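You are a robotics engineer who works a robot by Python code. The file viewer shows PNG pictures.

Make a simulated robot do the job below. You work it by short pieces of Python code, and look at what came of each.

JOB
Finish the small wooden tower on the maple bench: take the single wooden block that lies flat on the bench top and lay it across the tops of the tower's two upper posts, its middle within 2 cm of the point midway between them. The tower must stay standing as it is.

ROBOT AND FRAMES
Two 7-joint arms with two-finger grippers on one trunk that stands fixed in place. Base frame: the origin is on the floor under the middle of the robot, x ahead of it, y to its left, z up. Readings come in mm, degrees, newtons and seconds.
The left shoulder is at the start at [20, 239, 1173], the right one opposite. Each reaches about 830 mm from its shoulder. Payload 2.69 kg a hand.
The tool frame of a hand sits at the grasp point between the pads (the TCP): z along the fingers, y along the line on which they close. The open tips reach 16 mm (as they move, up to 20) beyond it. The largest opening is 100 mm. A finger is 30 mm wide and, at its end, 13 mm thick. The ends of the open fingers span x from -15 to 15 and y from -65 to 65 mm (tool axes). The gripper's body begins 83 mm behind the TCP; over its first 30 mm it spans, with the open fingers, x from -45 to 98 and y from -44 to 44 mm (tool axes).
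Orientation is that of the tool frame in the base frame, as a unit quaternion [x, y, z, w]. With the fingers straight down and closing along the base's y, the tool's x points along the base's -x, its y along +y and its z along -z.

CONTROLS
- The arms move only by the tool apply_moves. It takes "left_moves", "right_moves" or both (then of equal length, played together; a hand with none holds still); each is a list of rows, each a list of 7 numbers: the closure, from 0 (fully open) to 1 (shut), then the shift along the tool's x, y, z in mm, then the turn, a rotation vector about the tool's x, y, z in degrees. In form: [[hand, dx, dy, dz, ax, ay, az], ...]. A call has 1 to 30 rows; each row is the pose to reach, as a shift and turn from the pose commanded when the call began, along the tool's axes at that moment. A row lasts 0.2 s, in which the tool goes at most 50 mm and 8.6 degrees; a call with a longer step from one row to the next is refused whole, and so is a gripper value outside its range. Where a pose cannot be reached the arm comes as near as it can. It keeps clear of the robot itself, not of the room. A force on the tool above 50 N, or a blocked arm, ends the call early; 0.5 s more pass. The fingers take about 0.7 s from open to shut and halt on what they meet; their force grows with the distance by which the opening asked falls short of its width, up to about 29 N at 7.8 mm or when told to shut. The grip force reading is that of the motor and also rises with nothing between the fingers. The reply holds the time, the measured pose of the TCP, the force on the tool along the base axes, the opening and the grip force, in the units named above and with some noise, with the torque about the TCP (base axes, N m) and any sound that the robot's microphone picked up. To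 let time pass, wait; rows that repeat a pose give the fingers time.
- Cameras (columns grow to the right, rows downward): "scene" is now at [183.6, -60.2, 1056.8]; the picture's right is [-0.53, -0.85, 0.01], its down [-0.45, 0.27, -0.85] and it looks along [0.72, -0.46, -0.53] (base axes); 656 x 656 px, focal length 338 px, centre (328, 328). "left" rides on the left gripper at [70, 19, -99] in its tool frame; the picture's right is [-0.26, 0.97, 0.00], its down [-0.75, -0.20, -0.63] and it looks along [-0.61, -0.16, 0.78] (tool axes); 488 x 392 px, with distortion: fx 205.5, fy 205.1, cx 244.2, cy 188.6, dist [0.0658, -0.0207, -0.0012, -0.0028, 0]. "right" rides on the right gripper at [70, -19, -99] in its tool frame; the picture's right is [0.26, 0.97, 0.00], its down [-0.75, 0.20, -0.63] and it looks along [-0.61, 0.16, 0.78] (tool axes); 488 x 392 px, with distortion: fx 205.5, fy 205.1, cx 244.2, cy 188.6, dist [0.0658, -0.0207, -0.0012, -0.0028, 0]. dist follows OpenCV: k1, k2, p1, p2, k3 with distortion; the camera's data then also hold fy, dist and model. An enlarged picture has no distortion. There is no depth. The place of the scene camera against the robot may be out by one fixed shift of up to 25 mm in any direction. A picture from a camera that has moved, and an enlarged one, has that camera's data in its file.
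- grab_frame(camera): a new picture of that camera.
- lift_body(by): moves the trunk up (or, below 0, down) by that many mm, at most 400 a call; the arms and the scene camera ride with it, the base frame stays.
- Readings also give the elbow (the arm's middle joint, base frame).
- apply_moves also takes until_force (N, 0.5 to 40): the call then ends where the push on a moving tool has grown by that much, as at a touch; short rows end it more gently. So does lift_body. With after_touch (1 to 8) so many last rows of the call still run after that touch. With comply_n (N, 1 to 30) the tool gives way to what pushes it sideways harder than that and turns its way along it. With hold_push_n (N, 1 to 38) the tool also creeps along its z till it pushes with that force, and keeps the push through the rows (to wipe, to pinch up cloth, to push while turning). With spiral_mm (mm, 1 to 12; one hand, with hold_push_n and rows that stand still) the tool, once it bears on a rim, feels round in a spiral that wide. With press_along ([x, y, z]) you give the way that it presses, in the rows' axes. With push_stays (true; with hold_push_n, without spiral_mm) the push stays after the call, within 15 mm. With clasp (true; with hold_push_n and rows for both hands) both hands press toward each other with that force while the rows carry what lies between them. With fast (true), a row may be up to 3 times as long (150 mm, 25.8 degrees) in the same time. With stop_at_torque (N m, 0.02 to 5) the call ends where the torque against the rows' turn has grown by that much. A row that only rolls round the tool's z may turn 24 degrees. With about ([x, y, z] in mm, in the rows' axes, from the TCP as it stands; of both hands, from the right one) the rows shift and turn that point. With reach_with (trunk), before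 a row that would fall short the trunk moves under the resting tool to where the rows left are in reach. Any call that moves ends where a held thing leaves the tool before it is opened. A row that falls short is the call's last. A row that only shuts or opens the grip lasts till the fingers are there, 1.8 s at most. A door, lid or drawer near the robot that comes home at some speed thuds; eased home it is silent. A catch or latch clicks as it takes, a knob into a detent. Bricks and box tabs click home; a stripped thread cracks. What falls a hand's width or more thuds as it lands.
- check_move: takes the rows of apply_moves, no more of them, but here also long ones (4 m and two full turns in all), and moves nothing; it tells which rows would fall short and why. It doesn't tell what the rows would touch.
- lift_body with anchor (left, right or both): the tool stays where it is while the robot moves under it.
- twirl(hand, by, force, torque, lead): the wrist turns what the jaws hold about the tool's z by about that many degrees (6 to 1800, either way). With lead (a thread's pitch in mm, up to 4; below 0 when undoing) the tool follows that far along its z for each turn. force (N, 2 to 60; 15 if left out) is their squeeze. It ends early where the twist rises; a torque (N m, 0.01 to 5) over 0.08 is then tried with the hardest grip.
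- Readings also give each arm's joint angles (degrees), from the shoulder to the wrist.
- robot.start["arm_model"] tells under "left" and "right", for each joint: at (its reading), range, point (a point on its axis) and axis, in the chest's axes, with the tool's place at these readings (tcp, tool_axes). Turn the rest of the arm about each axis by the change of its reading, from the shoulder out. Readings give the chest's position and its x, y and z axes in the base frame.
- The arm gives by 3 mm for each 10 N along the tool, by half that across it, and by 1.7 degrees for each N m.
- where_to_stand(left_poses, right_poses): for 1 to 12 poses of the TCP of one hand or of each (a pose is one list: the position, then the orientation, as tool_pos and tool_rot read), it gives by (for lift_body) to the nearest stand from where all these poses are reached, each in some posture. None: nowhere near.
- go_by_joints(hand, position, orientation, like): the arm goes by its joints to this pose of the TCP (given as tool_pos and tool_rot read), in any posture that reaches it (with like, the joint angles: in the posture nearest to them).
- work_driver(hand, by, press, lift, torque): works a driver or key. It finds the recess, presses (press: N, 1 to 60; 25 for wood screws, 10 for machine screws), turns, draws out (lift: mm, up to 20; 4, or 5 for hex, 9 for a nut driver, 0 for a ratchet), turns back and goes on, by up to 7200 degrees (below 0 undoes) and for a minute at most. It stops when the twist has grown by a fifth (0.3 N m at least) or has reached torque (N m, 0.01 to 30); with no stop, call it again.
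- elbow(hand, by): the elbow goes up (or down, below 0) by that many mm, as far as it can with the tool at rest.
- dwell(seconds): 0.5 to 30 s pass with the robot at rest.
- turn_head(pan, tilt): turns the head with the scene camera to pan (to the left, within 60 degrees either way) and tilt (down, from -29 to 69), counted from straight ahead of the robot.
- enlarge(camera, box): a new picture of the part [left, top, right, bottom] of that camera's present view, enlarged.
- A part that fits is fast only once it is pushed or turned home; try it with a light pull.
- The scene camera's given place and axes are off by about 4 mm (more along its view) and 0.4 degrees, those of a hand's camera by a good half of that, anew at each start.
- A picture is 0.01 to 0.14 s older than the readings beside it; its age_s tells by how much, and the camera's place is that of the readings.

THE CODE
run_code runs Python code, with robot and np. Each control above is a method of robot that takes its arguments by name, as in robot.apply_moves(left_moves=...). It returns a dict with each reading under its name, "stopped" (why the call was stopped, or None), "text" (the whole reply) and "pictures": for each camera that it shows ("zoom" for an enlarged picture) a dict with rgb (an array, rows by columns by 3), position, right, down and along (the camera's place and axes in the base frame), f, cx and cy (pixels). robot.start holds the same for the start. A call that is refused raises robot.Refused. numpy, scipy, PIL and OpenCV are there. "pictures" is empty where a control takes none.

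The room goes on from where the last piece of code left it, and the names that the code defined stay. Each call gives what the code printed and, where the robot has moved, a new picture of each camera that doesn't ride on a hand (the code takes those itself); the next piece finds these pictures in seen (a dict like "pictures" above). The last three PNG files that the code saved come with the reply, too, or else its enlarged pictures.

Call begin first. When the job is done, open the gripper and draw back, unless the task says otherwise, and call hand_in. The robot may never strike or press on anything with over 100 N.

Request:
begin()

```text
The code runs in /workdir/runs/start0.
t: 0.0
left_tool_pos: [426.2, -67.9, 1194.6]
left_tool_rot: [0.0, 1.0, 0.001, 0.001]
left_wrist_force: [-0.3, 0.3, -0.5]
left_wrist_torque: [0.03, -0.03, -0.01]
left_opening: 100.2
left_finger_force: 0.0
left_joint angles: [150.7, -14.0, 42.9, 69.8, -11.3, -79.1, 45.8]
left_elbow: [189.0, 139.0, 1430.2]
right_tool_pos: [304.8, -392.3, 1189.6]
right_tool_rot: [0.001, 1.0, 0.002, -0.007]
right_wrist_force: [0.3, -0.8, 0.4]
right_wrist_torque: [0.03, 0.01, -0.01]
right_opening: 99.9
right_finger_force: 0.1
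right_joint angles: [171.9, -13.3, -42.5, 116.0, 16.7, -67.9, -48.3]
right_elbow: [88.0, -182.8, 1487.4]
trunk travel left (down, up): [-400.0, 290.0]
chest position: [19.9, -0.6, 1172.8]
chest axes: [[0.9999, -0.0002, -0.0172], [0.0002, 1.0, 0.0001], [0.0172, -0.0001, 0.9999]]
head pan, tilt: [-32.3, 30.9]
at 0 s; pictures: scene
```

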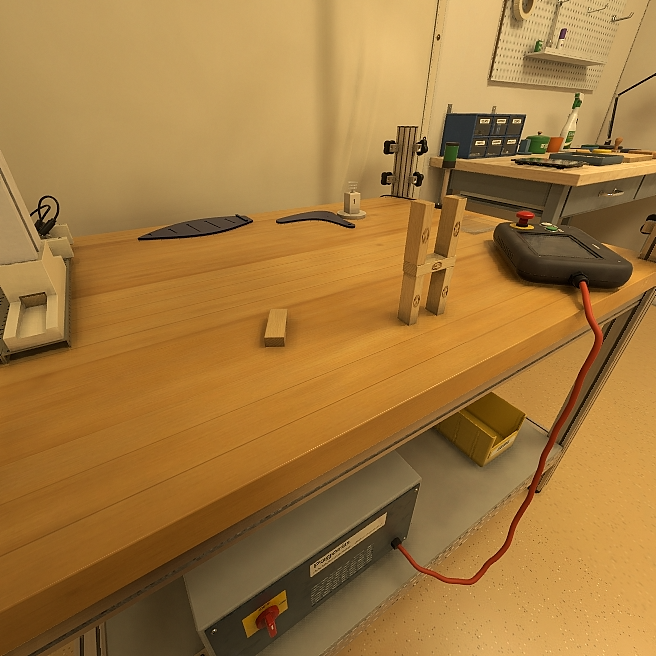

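```python
from PIL import Image
print(robot.start.keys())
def save(p,name):
    Image.fromarray(p['rgb']).save(name)
def info(p):
    return {k:(np.round(v,4).tolist() if not isinstance(v,str) else v) for k,v in p.items() if k!='rgb'}
S0=robot.start['pictures']['scene']; print(info(S0))
z1=robot.enlarge(camera='scene',box=[360,180,510,330])['pictures']['zoom']; print(info(z1)); save(z1,'z1.png')
L0=robot.grab_frame(camera='left')['pictures']['left']; print(info(L0))
R0=robot.grab_frame(camera='right')['pictures']['right']; print(info(R0))
Image.fromarray(np.hstack([L0['rgb'],R0['rgb']])).resize((1952,784),Image.LANCZOS).save('h.png')
z2=robot.enlarge(camera='scene',box=[220,275,330,385])['pictures']['zoom']; print(info(z2)); save(z2,'z2.png')
print(robot.start['arm_model'])
```

```text
dict_keys(['stopped', 'text', 't', 'left_tool_pos', 'left_tool_rot', 'left_wrist_force', 'left_wrist_torque', 'left_opening', 'left_finger_force', 'left_joint angles', 'left_elbow', 'right_tool_pos', 'right_tool_rot', 'right_wrist_force', 'right_wrist_torque', 'right_opening', 'right_finger_force', 'right_joint angles', 'right_elbow', 'trunk travel left (down, up)', 'chest position', 'chest axes', 'head pan, tilt', 'pictures', 'arm_model'])
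{'position': [183.6, -60.2, 1056.8], 'right': [-0.5338, -0.8456, 0.0091], 'down': [-0.4491, 0.2743, -0.8503], 'along': [0.7165, -0.458, -0.5262], 'f': 337.5, 'cx': 328.0, 'cy': 328.0, 'age_s': 0.049}
{'position': [183.6, -60.2, 1056.8], 'right': [-0.5338, -0.8456, 0.0091], 'down': [-0.4491, 0.2743, -0.8503], 'along': [0.7165, -0.458, -0.5262], 'f': 1476.0, 'cx': -139.9, 'cy': 647.3, 'age_s': 0.049}
{'position': [355.4, -49.6, 1292.9], 'right': [0.2578, 0.9662, 0.0042], 'down': [0.7506, -0.203, 0.6289], 'along': [0.6084, -0.1589, -0.7775], 'f': 205.5, 'cx': 244.2, 'cy': 188.6, 'fy': 205.1, 'dist': [0.0658, -0.0207, -0.0012, -0.0028, 0.0], 'model': 'radial', 'age_s': 0.045}
{'position': [235.8, -412.4, 1288.9], 'right': [-0.2566, 0.9665, 0.0077], 'down': [0.7592, 0.1967, 0.6204], 'along': [0.598, 0.1651, -0.7843], 'f': 205.5, 'cx': 244.2, 'cy': 188.6, 'fy': 205.1, 'dist': [0.0658, -0.0207, -0.0012, -0.0028, 0.0], 'model': 'radial', 'age_s': 0.031}
{'position': [183.6, -60.2, 1056.8], 'right': [-0.5338, -0.8456, 0.0091], 'down': [-0.4491, 0.2743, -0.8503], 'along': [0.7165, -0.458, -0.5262], 'f': 2012.8, 'cx': 644.1, 'cy': 316.1, 'age_s': 0.049}
{'left': {'at': [150.67, -14.03, 42.89, 69.79, -11.25, -79.08, 45.78], 'range': [[-66.0, 170.0], [-23.0, 147.0], [-147.0, 147.0], [2.0, 144.0], [-164.0, 164.0], [-115.0, 115.0], [-172.0, 172.0]], 'point': [[-0.2, 169.8, 0.4], [-0.2, 238.9, 0.4], [44.4, 215.4, 83.0], [165.1, 141.2, 261.1], [237.8, 74.2, 273.9], [377.6, -68.1, 239.9], [379.5, -68.0, 185.0]], 'axis': [[0.0, -1.0, 0.0001], [-0.8801, 0.0, 0.4747], [-0.4606, 0.2424, -0.8539], [0.6834, 0.7108, -0.1668], [-0.6907, 0.7034, 0.1678], [-0.7164, -0.6972, -0.026], [-0.034, -0.0024, 0.9994]], 'slides': [False, False, False, False, False, False, False], 'tcp': [384.6, -67.7, 35.1],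 'tool_axes': [[-0.9994, 0.0002, -0.034], [0.0001, 1.0, 0.0024], [0.034, 0.0024, -0.9994]]}, 'right': {'at': [171.92, -13.28, -42.46, 115.96, 16.72, -67.9, -48.31], 'range': [[-66.0, 170.0], [-23.0, 147.0], [-147.0, 147.0], [2.0, 144.0], [-164.0, 164.0], [-115.0, 115.0], [-172.0, 172.0]], 'point': [[-0.2, -169.7, 0.4], [-0.2, -238.8, 0.4], [11.4, -216.5, 93.9], [60.8, -184.1, 313.7], [133.1, -252.3, 305.3], [259.1, -392.2, 231.2], [260.2, -392.0, 176.2]], 'axis': [[0.0, -1.0, 0.0001], [0.9923, 0.0, -0.1236], [0.1203, 0.2298, 0.9658], [0.6489, 0.718, -0.2517], [0.6229, -0.6913, -0.3663], [-0.7472, -0.6644, -0.0167], [0.0196, 0.0031, -0.9998]], 'slides': [False, False, False, False, False, False, False], 'tcp': [263.1, -391.6, 26.2], 'tool_axes': [[-0.9998, 0.001, -0.0196], [0.0009, 1.0, 0.0031], [0.0196, 0.0031, -0.9998]]}}
at 0 s; pictures: z1.png, h.png, z2.png
```

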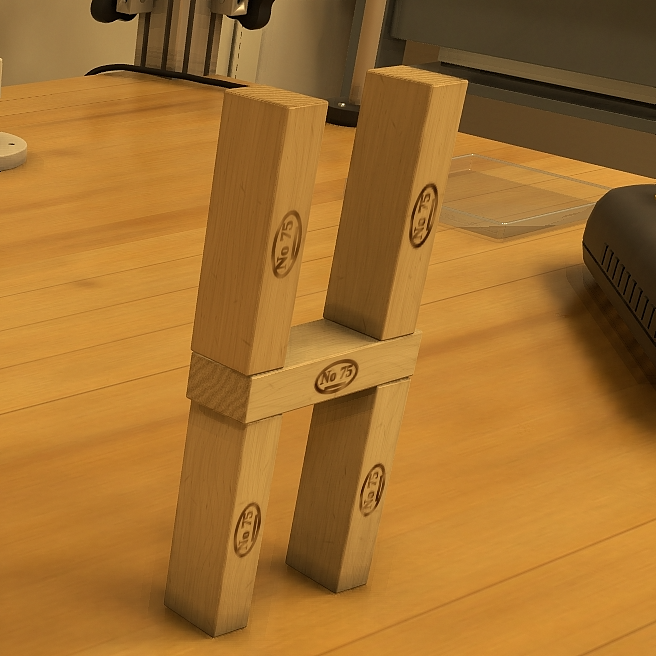

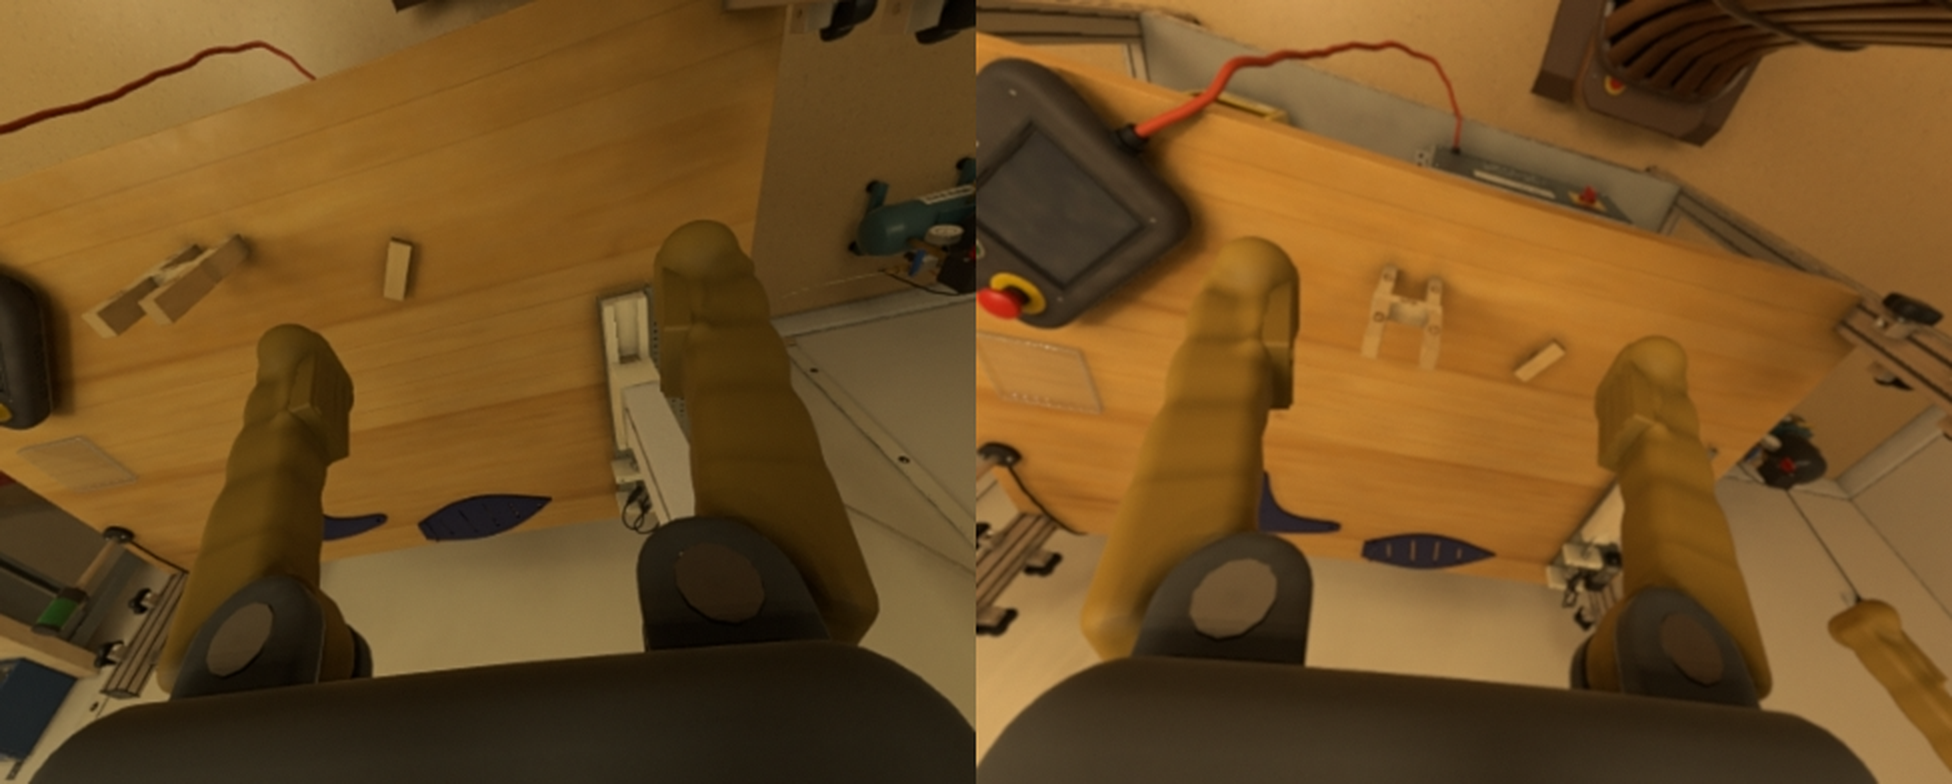

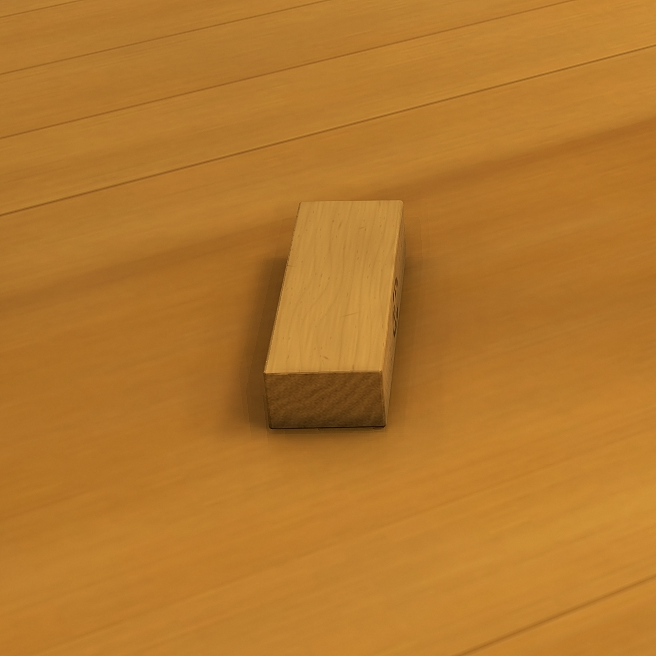

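```python
import cv2
from scipy.spatial.transform import Rotation as Rot
def ray(p,u,v):
    if 'dist' in p:
        K=np.array([[p['f'],0,p['cx']],[0,p['fy'],p['cy']],[0,0,1.]])
        x,y=cv2.undistortPoints(np.array([[[u,v]]],float),K,np.array(p['dist'],float))[0,0]
    else:
        x=(u-p['cx'])/p['f']; y=(v-p['cy'])/p.get('fy',p['f'])
    d=x*np.array(p['right'])+y*np.array(p['down'])+np.array(p['along'])
    return np.array(p['position'],float),d/np.linalg.norm(d)
def proj(p,X):
    X=np.atleast_2d(X)-np.array(p['position'])
    c=np.stack([X@np.array(p['right']),X@np.array(p['down']),X@np.array(p['along'])],1)
    if 'dist' in p:
        K=np.array([[p['f'],0,p['cx']],[0,p['fy'],p['cy']],[0,0,1.]])
        return cv2.projectPoints(c,np.zeros(3),np.zeros(3),K,np.array(p['dist'],float))[0][:,0]
    return np.stack([c[:,0]/c[:,2]*p['f']+p['cx'],c[:,1]/c[:,2]*p.get('fy',p['f'])+p['cy']],1)
def tri(*obs):
    A=np.zeros((3,3));b=np.zeros(3);rs=[]
    for p,u,v in obs:
        o,d=ray(p,u,v);M=np.eye(3)-np.outer(d,d);A+=M;b+=M@o;rs.append((o,M))
    X=np.linalg.solve(A,b)
    return X.round(1),[round(float(np.linalg.norm(M@(X-o))),1) for o,M in rs]
def onz(p,u,v,z):
    o,d=ray(p,u,v);return (o+d*(z-o[2])/d[2]).round(1)
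zl=robot.enlarge(camera='left',box=[30,70,220,220])['pictures']['zoom']; save(zl,'zl.png'); print(info(zl),zl['rgb'].shape)
zr=robot.enlarge(camera='right',box=[180,110,310,210])['pictures']['zoom']; save(zr,'zr.png'); print(info(zr),zr['rgb'].shape)
print(tri((L0,199,134),(R0,282,180),(S0,276,324)))
print(tri((L0,199,134),(R0,282,180)))
```

```text
{'position': [355.4, -49.6, 1292.9], 'right': [0.2578, 0.9662, 0.0042], 'down': [0.7506, -0.203, 0.6289], 'along': [0.6084, -0.1589, -0.7775], 'f': 544.9, 'cx': 544.7, 'cy': 308.3, 'age_s': 0.045} (392, 488, 3)
{'position': [235.8, -412.4, 1288.9], 'right': [-0.2566, 0.9665, 0.0077], 'down': [0.7592, 0.1967, 0.6204], 'along': [0.598, 0.1651, -0.7843], 'f': 776.7, 'cx': 240.2, 'cy': 302.6, 'age_s': 0.031} (392, 488, 3)
(array([ 538.4, -211.4,  820.1]), [6.0, 6.6, 7.8])
(array([ 540.7, -213.1,  808.1]), [3.3, 3.3])
at 0 s; pictures: zl.png, zr.png
```

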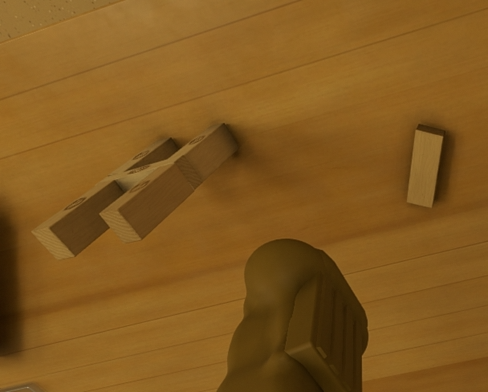

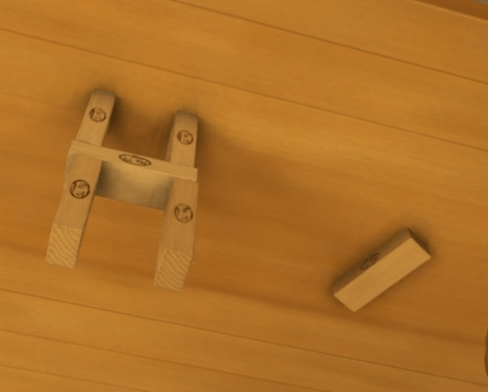

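```python
def zoom(cam,box,name,s=2):
    z=robot.enlarge(camera=cam,box=box)['pictures']['zoom']
    im=Image.fromarray(z['rgb']); im=im.resize((im.width*s,im.height*s),Image.BICUBIC); im.save(name)
    z=dict(z); z['rgb']=np.array(im); z['f']*=s; z['cx']=(z['cx']+0.5)*s-0.5; z['cy']=(z['cy']+0.5)*s-0.5
    return z
A=zoom('left',[32,105,132,185],'a.png')
B=zoom('right',[180,122,250,192],'b.png')
C=zoom('left',[160,105,240,169],'c.png')
for k in (A,B,C): print(info(k),k['rgb'].shape)
```

```text
{'position': [355.4, -49.6, 1292.9], 'right': [0.2578, 0.9662, 0.0042], 'down': [0.7506, -0.203, 0.6289], 'along': [0.6084, -0.1589, -0.7775], 'f': 2060.6, 'cx': 2044.9, 'cy': 816.3, 'age_s': 0.045} (784, 976, 3)
{'position': [235.8, -412.4, 1288.9], 'right': [-0.2566, 0.9665, 0.0077], 'down': [0.7592, 0.1967, 0.6204], 'along': [0.598, 0.1651, -0.7843], 'f': 2310.4, 'cx': 813.3, 'cy': 745.3, 'age_s': 0.031} (784, 976, 3)
{'position': [355.4, -49.6, 1292.9], 'right': [0.2578, 0.9662, 0.0042], 'down': [0.7506, -0.203, 0.6289], 'along': [0.6084, -0.1589, -0.7775], 'f': 2535.0, 'cx': 1025.3, 'cy': 1022.1, 'age_s': 0.045} (784, 976, 3)
at 0 s; pictures: a.png, b.png, c.png
```

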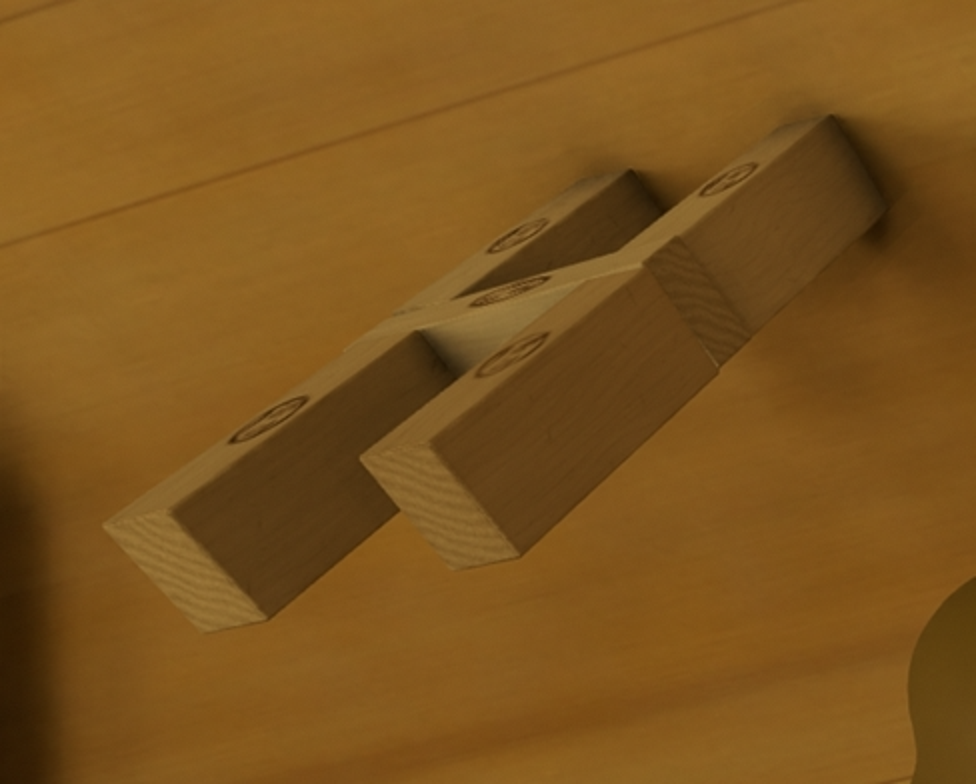

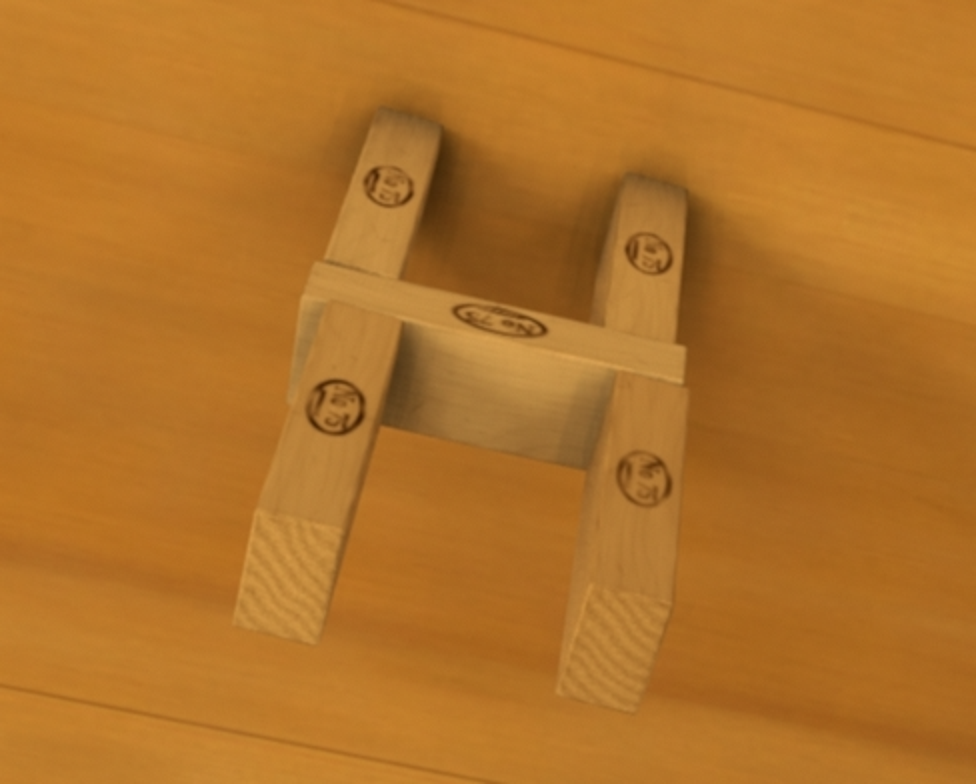

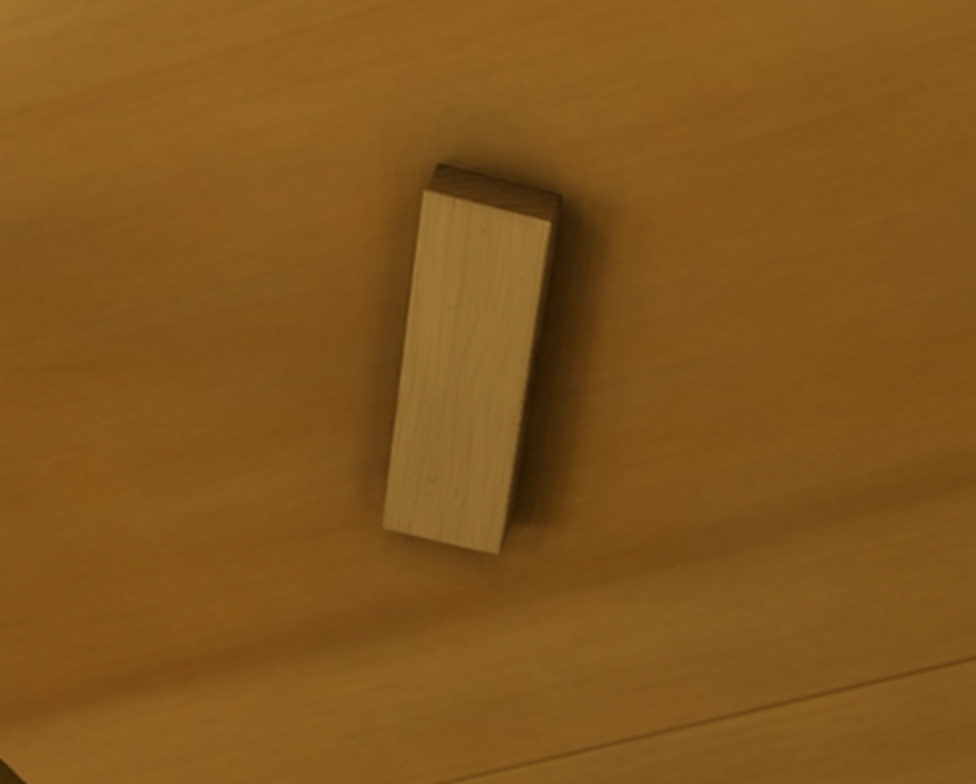

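```python
a=[(360,457),(431,442),(521,556),(455,570),(103,526),(171,511),(268,619),(203,633)]
b=[(588,586),(672,603),(635,713),(556,694),(256,511),(343,528),(317,644),(233,624)]
s=[(328,101),(290,106),(224,90),(262,85),(468,81),(433,86),(367,70),(402,65)]
T=[]
for i in range(8):
    r=tri((A,*a[i]),(B,*b[i])); T.append(r[0]); print(r, tri((A,*a[i]),(B,*b[i]),(z1,*s[i])))
T=np.array(T); print(T[:4].mean(0),T[4:].mean(0),T.mean(0))
print('foot',tri((A,833,115),(B,688,190)),tri((A,632,169),(B,443,127)))
c=[(424,190),(551,221),(499,553),(383,527)]
r=[(410,236),(431,257),(354,311),(333,293)]
s2=[(383,372),(264,373),(300,201),(403,200)]
for i in range(4):
    print(tri((C,*c[i]),(zr,*r[i])),tri((C,*c[i]),(zr,*r[i]),(z2,*s2[i])))
```

```text
(array([ 456.5, -389.2,  964. ]), [2.8, 2.8]) (array([ 456.5, -385.2,  971.2]), [5.5, 5.4, 7.1])
(array([ 457.1, -374.8,  963.7]), [2.4, 2.4]) (array([ 456.8, -370.9,  971.2]), [5.1, 5.4, 7.0])
(array([ 481.4, -375.9,  964. ]), [2.5, 2.5]) (array([ 481.1, -371.9,  971. ]), [5.2, 5.5, 7.3])
(array([ 480.8, -390.2,  963.8]), [2.5, 2.5]) (array([ 480.6, -385.9,  971. ]), [5.3, 5.6, 7.5])
(array([ 455.9, -445.2,  964.2]), [2.5, 2.5]) (array([ 455.8, -440.5,  971.4]), [5.3, 5.1, 7.0])
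(array([ 456.4, -431.1,  963.5]), [2.1, 2.1]) (array([ 456.2, -426.4,  971.1]), [5.1, 5.4, 7.2])
(array([ 480.6, -432.1,  964. ]), [2.4, 2.4]) (array([ 480.2, -427.3,  971.3]), [5.2, 5.4, 7.4])
(array([ 480. , -446.5,  964. ]), [2.4, 2.4]) (array([ 479.5, -441.5,  971.5]), [5.3, 5.4, 7.4])
[ 468.95  -382.525  963.875] [ 468.225 -438.725  963.925] [ 468.5875 -410.625   963.9   ]
foot (array([ 457.8, -377.4,  800. ]), [2.7, 2.7]) (array([ 456.8, -433.3,  799.9]), [2.9, 2.9])
(array([ 504.5, -207.3,  813. ]), [2.5, 2.5]) (array([ 503.7, -205.8,  821.9]), [4.7, 5.2, 6.3])
(array([ 516.4, -185.7,  814.8]), [3.0, 3.0]) (array([ 515.5, -184.3,  822.9]), [4.8, 5.0, 6.0])
(array([ 580.8, -223.2,  813.8]), [2.5, 2.5]) (array([ 578.7, -221.2,  822.9]), [4.7, 5.5, 6.8])
(array([ 569. , -244.7,  812.7]), [2.3, 2.3]) (array([ 567. , -242.5,  822.4]), [4.7, 5.6, 7.0])
at 0 s; pictures: none, as the robot has not moved
```

```python
st=dict(robot.start)
grip={'left':0.0,'right':0.0}
def upd(r):
    global st
    st.update({k:v for k,v in r.items() if k not in('pictures',)}); return r
def pose(h): return np.array(st[h+'_tool_pos'],float),Rot.from_quat(st[h+'_tool_rot'])
def down(yaw): return Rot.from_euler('z',yaw,degrees=True)*Rot.from_quat([0,1,0,0])
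def rows_to(h,P,R=None,step=30,ang=6,g=None,hold=1):
    p,r=pose(h); R=r if R is None else R
    d=r.inv().apply(np.array(P,float)-p); w=(r.inv()*R).as_rotvec(degrees=True)
    n=int(max(1,np.ceil(np.linalg.norm(d)/step),np.ceil(np.linalg.norm(w)/ang)))
    g=grip[h] if g is None else g
    rows=[[g,*(d*k/n),*(w*k/n)] for k in range(1,n+1)]
    rows+= [rows[-1]]*hold
    return [[float(x) for x in q] for q in rows]
def show(h):
    p,r=pose(h); M=r.as_matrix()
    print(h,'t',st['t'],'pos',p,'yaw %.1f'%np.degrees(np.arctan2(-M[1,0],-M[0,0])),'z',M[:,2].round(3),'F',st[h+'_wrist_force'],'open',st[h+'_opening'],'gf',st[h+'_finger_force'],'J',st[h+'_joint angles'],'elb',st[h+'_elbow'],'stopped',st['stopped'])
def go(h,P,R=None,step=30,ang=6,g=None,hold=1,**kw):
    if g is not None: grip[h]=g
    r=upd(robot.apply_moves(**{h+'_moves':rows_to(h,P,R,step,ang,g,hold)},**kw)); show(h); return r
print(robot.check_move(left_moves=rows_to('left',[430,130,1195]))['text'])
print(robot.check_move(right_moves=rows_to('right',[543,-215,1080],down(-30)))['text'])
q=lambda P,R:[*map(float,P),*map(float,R.as_quat())]
print(robot.where_to_stand(right_poses=[q([543,-215,820],down(-30)),q([543,-215,1050],down(-30)),q([469,-411,1050],down(-90)),q([469,-411,980],down(-90))])['text'])
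```

```text
every row is in reach
every row is in reach
by: 0.0
at 0 s; pictures: scene
```

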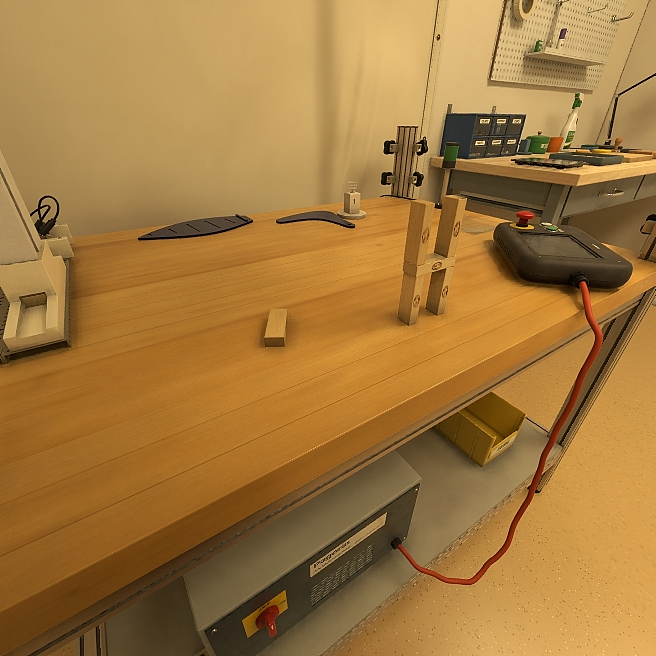

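```python
print(onz(L0,302,150,820))
go('left',[390,90,1195])
go('right',[543,-215,1100],down(-30))
go('right',[543,-215,930],down(-30),step=25)
R1=robot.grab_frame(camera='right')['pictures']['right']
Image.fromarray(R1['rgb']).resize((976,784),Image.BICUBIC).save('r.png')
print(proj(R1,[[543,-215,814]]))
```

```text
[641.2  29.5 820. ]
left t 2.6 pos [ 386.9   89.8 1195.9] yaw -0.0 z [ 0.     0.004 -1.   ] F [0.2, 0.3, 0.1] open 100.2 gf 0.0 J [164.2, 7.8, 35.6, 100.9, -17.0, -70.5, 38.9] elb [127.9, 263.5, 1475.8] stopped None
right t 5.7 pos [ 542.3 -213.7 1102. ] yaw -29.8 z [ 0.001 -0.002 -1.   ] F [0.8, -0.1, -0.3] open 99.9 gf 0.1 J [142.0, -12.6, -12.6, 77.4, 19.4, -66.6, 19.7] elb [238.1, -172.8, 1404.0] stopped None
right t 8.6 pos [ 542.8 -216.   930. ] yaw -30.4 z [-0.006 -0.    -1.   ] F [-0.8, 0.0, -0.7] open 99.9 gf 0.1 J [125.4, -11.5, -10.0, 82.4, 21.1, -44.8, 18.6] elb [295.4, -179.2, 1332.0] stopped None
[[246.82288755 112.06303819]]
at 9 s; pictures: scene, r.png
```

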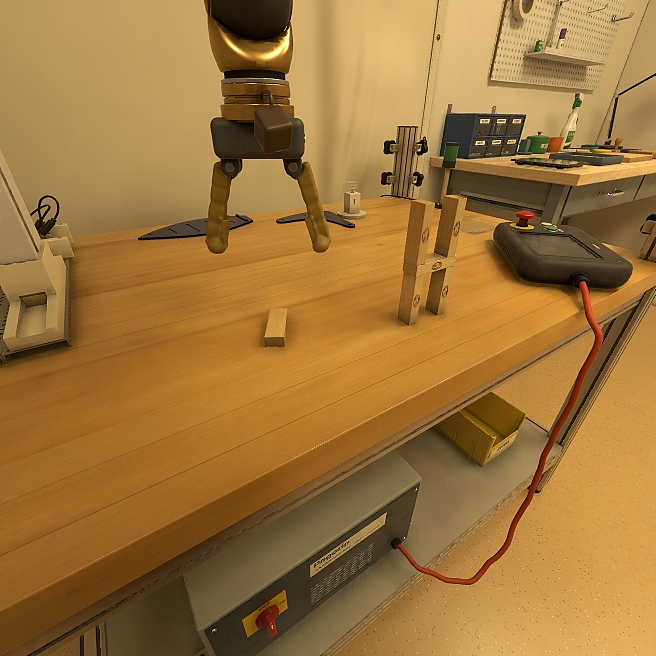

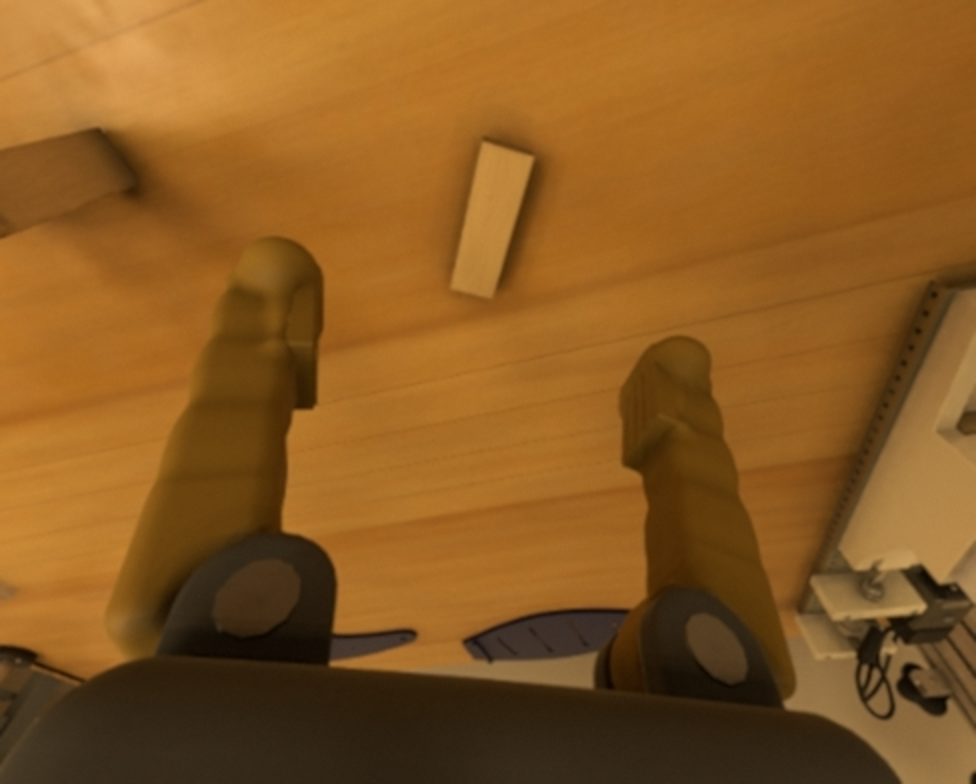

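```python
D=zoom('right',[196,62,296,158],'d.png'); print(info(D))
p,r=pose('right')
grip['right']=0.75
upd(robot.apply_moves(right_moves=[[0.75,0,0,0,0,0,0]]*4)); show('right')
E=zoom('scene',[210,150,330,270],'e.png',1); print(info(E))
R2=robot.grab_frame(camera='right')['pictures']['right']
Image.fromarray(R2['rgb']).resize((976,784),Image.BICUBIC).save('r.png')
```

```text
{'position': [473.7, -198.2, 1028.5], 'right': [0.2658, 0.964, -0.0025], 'down': [0.7532, -0.2061, 0.6247], 'along': [0.6017, -0.1679, -0.7808], 'f': 1720.8, 'cx': 472.3, 'cy': 1038.7, 'age_s': 0.033}
right t 9.9 pos [ 542.7 -215.9  930. ] yaw -30.1 z [-0.005  0.003 -1.   ] F [0.0, 0.5, -0.1] open 25.0 gf 0.1 J [125.5, -11.3, -9.9, 82.6, 21.2, -44.7, 18.5] elb [295.5, -178.8, 1333.8] stopped None
{'position': [183.5, -60.1, 1056.6], 'right': [-0.5337, -0.8456, 0.0092], 'down': [-0.4492, 0.2742, -0.8503], 'along': [0.7165, -0.4579, -0.5262], 'f': 1845.0, 'cx': 645.1, 'cy': 973.1, 'age_s': 0.036}
at 10 s; pictures: scene, d.png, e.png, r.png
```

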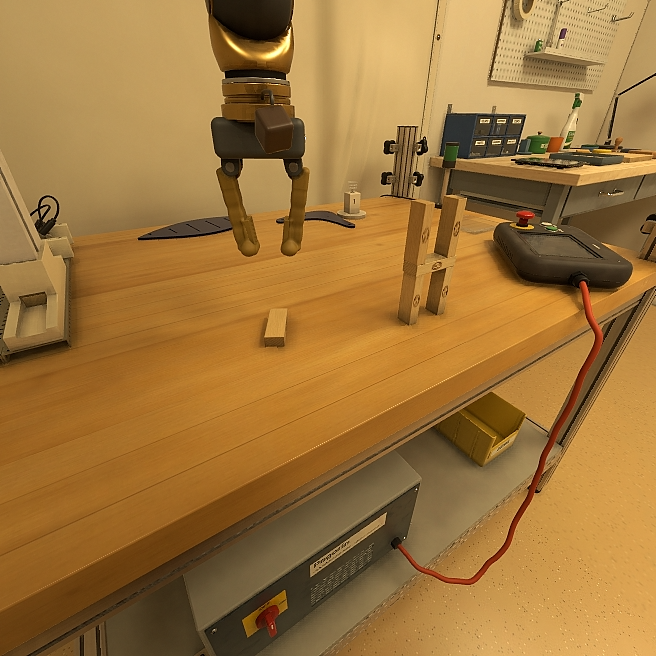

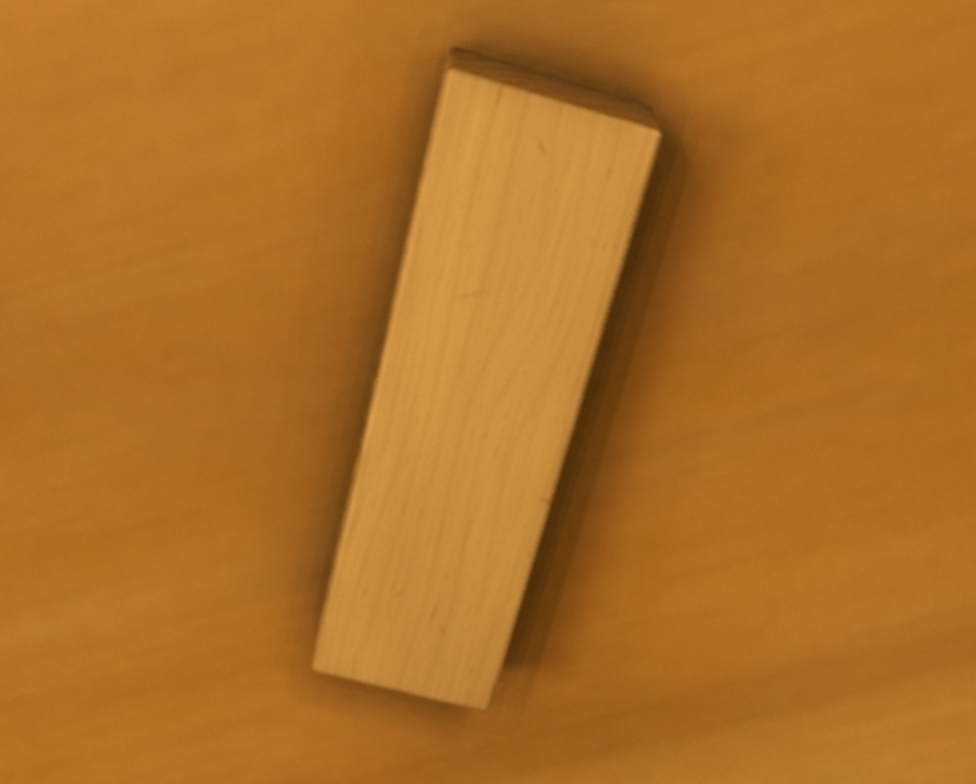

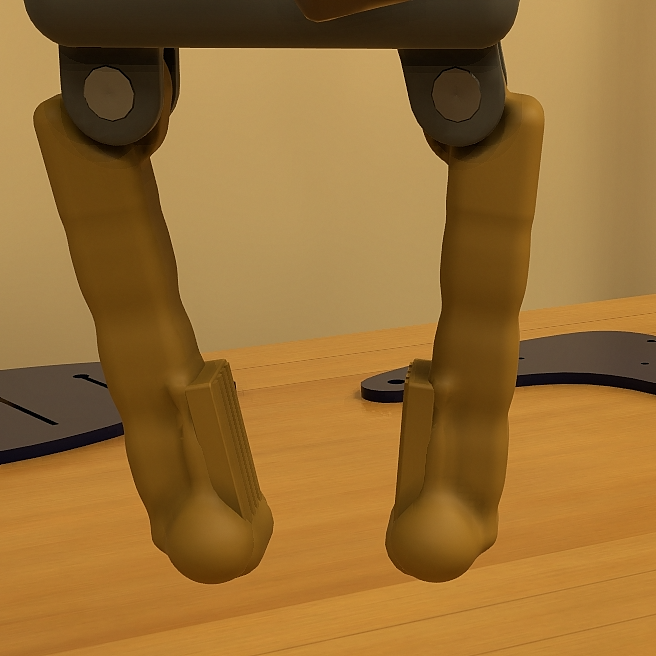

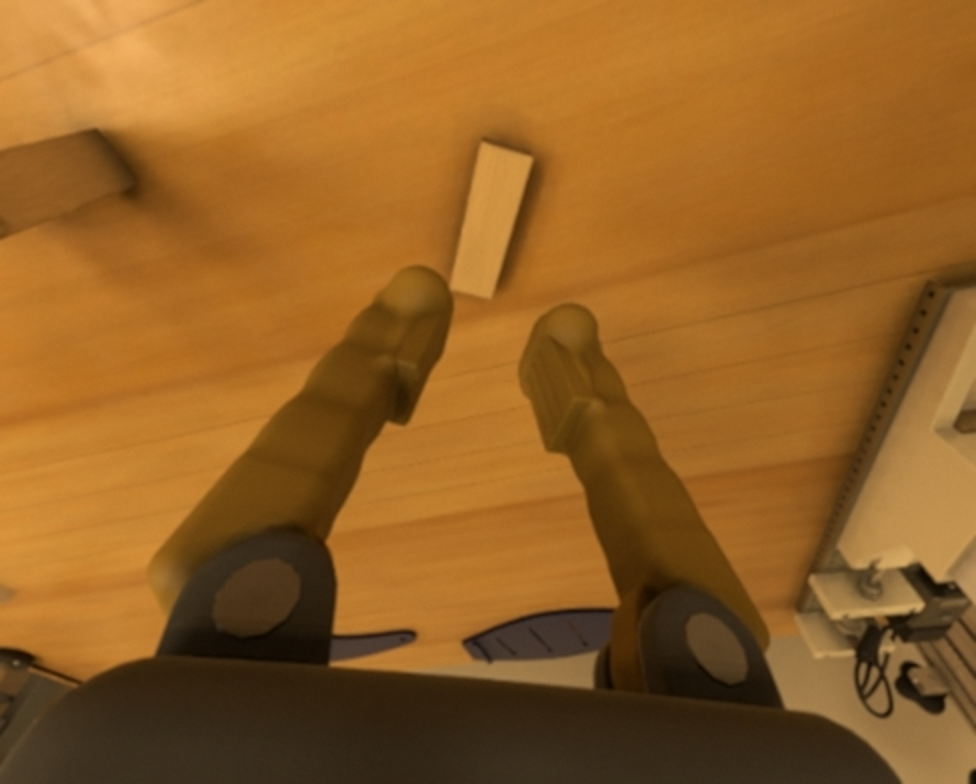

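```python
d=[(448,67),(661,130),(486,709),(313,668)]
for z in (812,814.5,817):
    P=np.array([onz(D,*k,z) for k in d]); ax=(P[2]+P[3]-P[0]-P[1])/2
    print(z,P.mean(0),np.linalg.norm(ax),np.degrees(np.arctan2(ax[1],ax[0])),np.linalg.norm(P[0]-P[1]),np.linalg.norm(P[2]-P[3]))
r_=[(410,236),(431,257),(354,311),(333,293)]
for i in range(4): print(tri((D,*d[i]),(zr,*r_[i])),tri((D,*d[i]),(C,*c[i])))
```

```text
812 [ 545.45 -218.85  812.  ] 75.37910851157632 -30.272851156447263 24.81954874690515 24.646500765828865
814.5 [ 544.625 -218.625  814.5  ] 74.50453006361423 -30.264740498505176 24.596341191323575 24.28662183178217
817 [ 543.8   -218.425  817.   ] 73.65515935764448 -30.29003351219077 24.373140954747726 24.013329631685824
(array([ 505.4, -209.9,  817.3]), [0.6, 0.6]) (array([ 508.7, -212.1,  793.7]), [0.9, 0.9])
(array([ 516.9, -189.1,  820.4]), [0.6, 0.6]) (array([ 520.8, -189. ,  797. ]), [1.5, 1.5])
(array([ 579.6, -226. ,  820. ]), [0.4, 0.4]) (array([ 588.2, -228.4,  798.4]), [2.7, 2.7])
(array([ 568.6, -246.9,  817.9]), [0.5, 0.5]) (array([ 579.1, -253.2,  790.3]), [2.4, 2.4])
at 10 s; pictures: none, as the robot has not moved
```

```python
go('right',[544,-218,900],down(-30.3),g=0.5,step=20)
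go('right',[544,-218,848],down(-30.3),step=15,hold=2)
F=zoom('right',[170,80,320,230],'f.png'); print(info(F))
G=zoom('scene',[220,260,330,370],'g.png',1)
```

```text
right t 10.8 pos [ 542.7 -215.9  899.3] yaw -30.1 z [ 0.001 -0.004 -1.   ] F [0.5, -0.7, 0.6] open 50.3 gf 0.1 J [121.7, -11.0, -9.7, 81.7, 21.2, -41.4, 18.4] elb [307.4, -181.7, 1314.0] stopped None
right t 12.1 pos [ 544.5 -218.5  848.1] yaw -30.6 z [ 0.001  0.004 -1.   ] F [0.1, 0.1, 0.4] open 50.3 gf 0.0 J [114.5, -9.8, -9.5, 78.3, 21.4, -37.3, 18.5] elb [322.7, -187.8, 1277.4] stopped None
{'position': [474.6, -200.8, 946.2], 'right': [0.2709, 0.9626, 0.0039], 'down': [0.7475, -0.2129, 0.6293], 'along': [0.6065, -0.1675, -0.7771], 'f': 1085.6, 'cx': 483.1, 'cy': 564.9, 'age_s': 0.053}
at 12 s; pictures: scene, f.png, g.png
```

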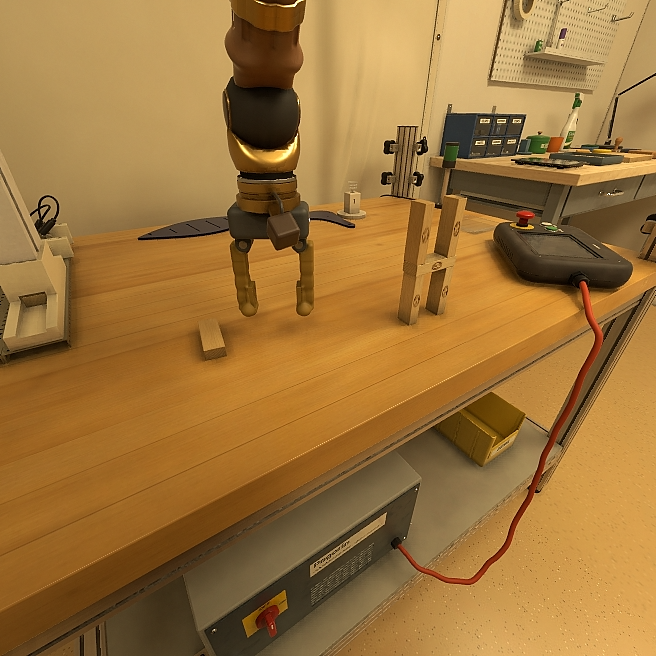

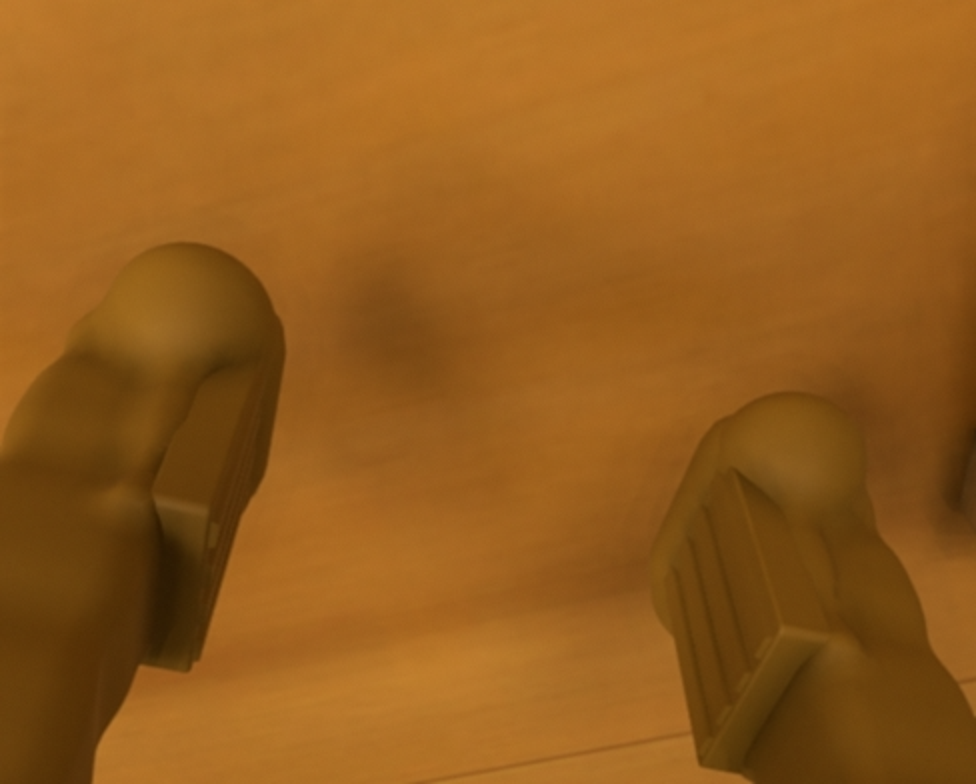

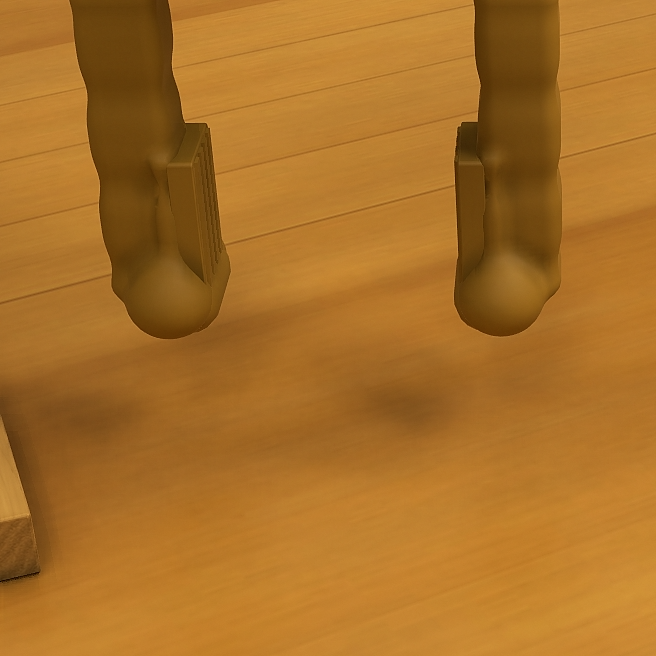

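```python
print(st['text'])
go('right',[544,-218,930],down(-30.3),step=20,hold=2)
R3=robot.grab_frame(camera='right')['pictures']['right']
Image.fromarray(R3['rgb']).resize((976,784),Image.BICUBIC).save('r.png')
G=zoom('scene',[160,285,270,395],'g.png',1)
z1b=zoom('scene',[360,180,510,330],'z1b.png',1)
print(np.abs(z1b['rgb'].astype(int)-z1['rgb']).mean())
```

```text
t: 12.1
left_tool_pos: [387.0, 89.9, 1195.9]
left_tool_rot: [0.0, 1.0, 0.002, 0.0]
left_wrist_force: [-0.1, 0.7, 0.3]
left_mean force: [-0.02, 0.17, 0.12]
left_wrist_torque: [0.04, -0.01, 0.02]
left_opening: 100.2
left_finger_force: 0.0
left_joint angles: [164.2, 7.8, 35.6, 100.9, -17.0, -70.6, 38.9]
left_elbow: [132.0, 267.4, 1477.0]
right_tool_pos: [544.5, -218.5, 848.1]
right_tool_rot: [0.264, 0.964, 0.002, 0.0]
right_wrist_force: [0.1, 0.1, 0.4]
right_mean force: [0.53, 0.01, -0.41]
right_wrist_torque: [0.01, -0.01, -0.01]
right_opening: 50.3
right_finger_force: 0.0
right_joint angles: [114.5, -9.8, -9.5, 78.3, 21.4, -37.3, 18.5]
right_elbow: [322.7, -187.8, 1277.4]
right joints allow a turn about the tool's z of: [80.0, -240.0]
trunk travel left (down, up): [-400.0, 290.0]
chest position: [19.9, -0.5, 1172.5]
chest axes: [[0.9998, 0.0, -0.0174], [0.0, 1.0, 0.0], [0.0174, 0.0, 0.9998]]
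head pan, tilt: [-32.3, 30.9]
right t 13.7 pos [ 543.7 -218.6  929.2] yaw -30.3 z [ 0.001  0.002 -1.   ] F [-0.1, 0.6, -0.3] open 50.3 gf 0.1 J [125.7, -10.5, -9.5, 82.7, 20.2, -44.1, 18.6] elb [291.2, -184.9, 1335.9] stopped None
4.107763081251239
at 14 s; pictures: scene, r.png, g.png, z1b.png
```

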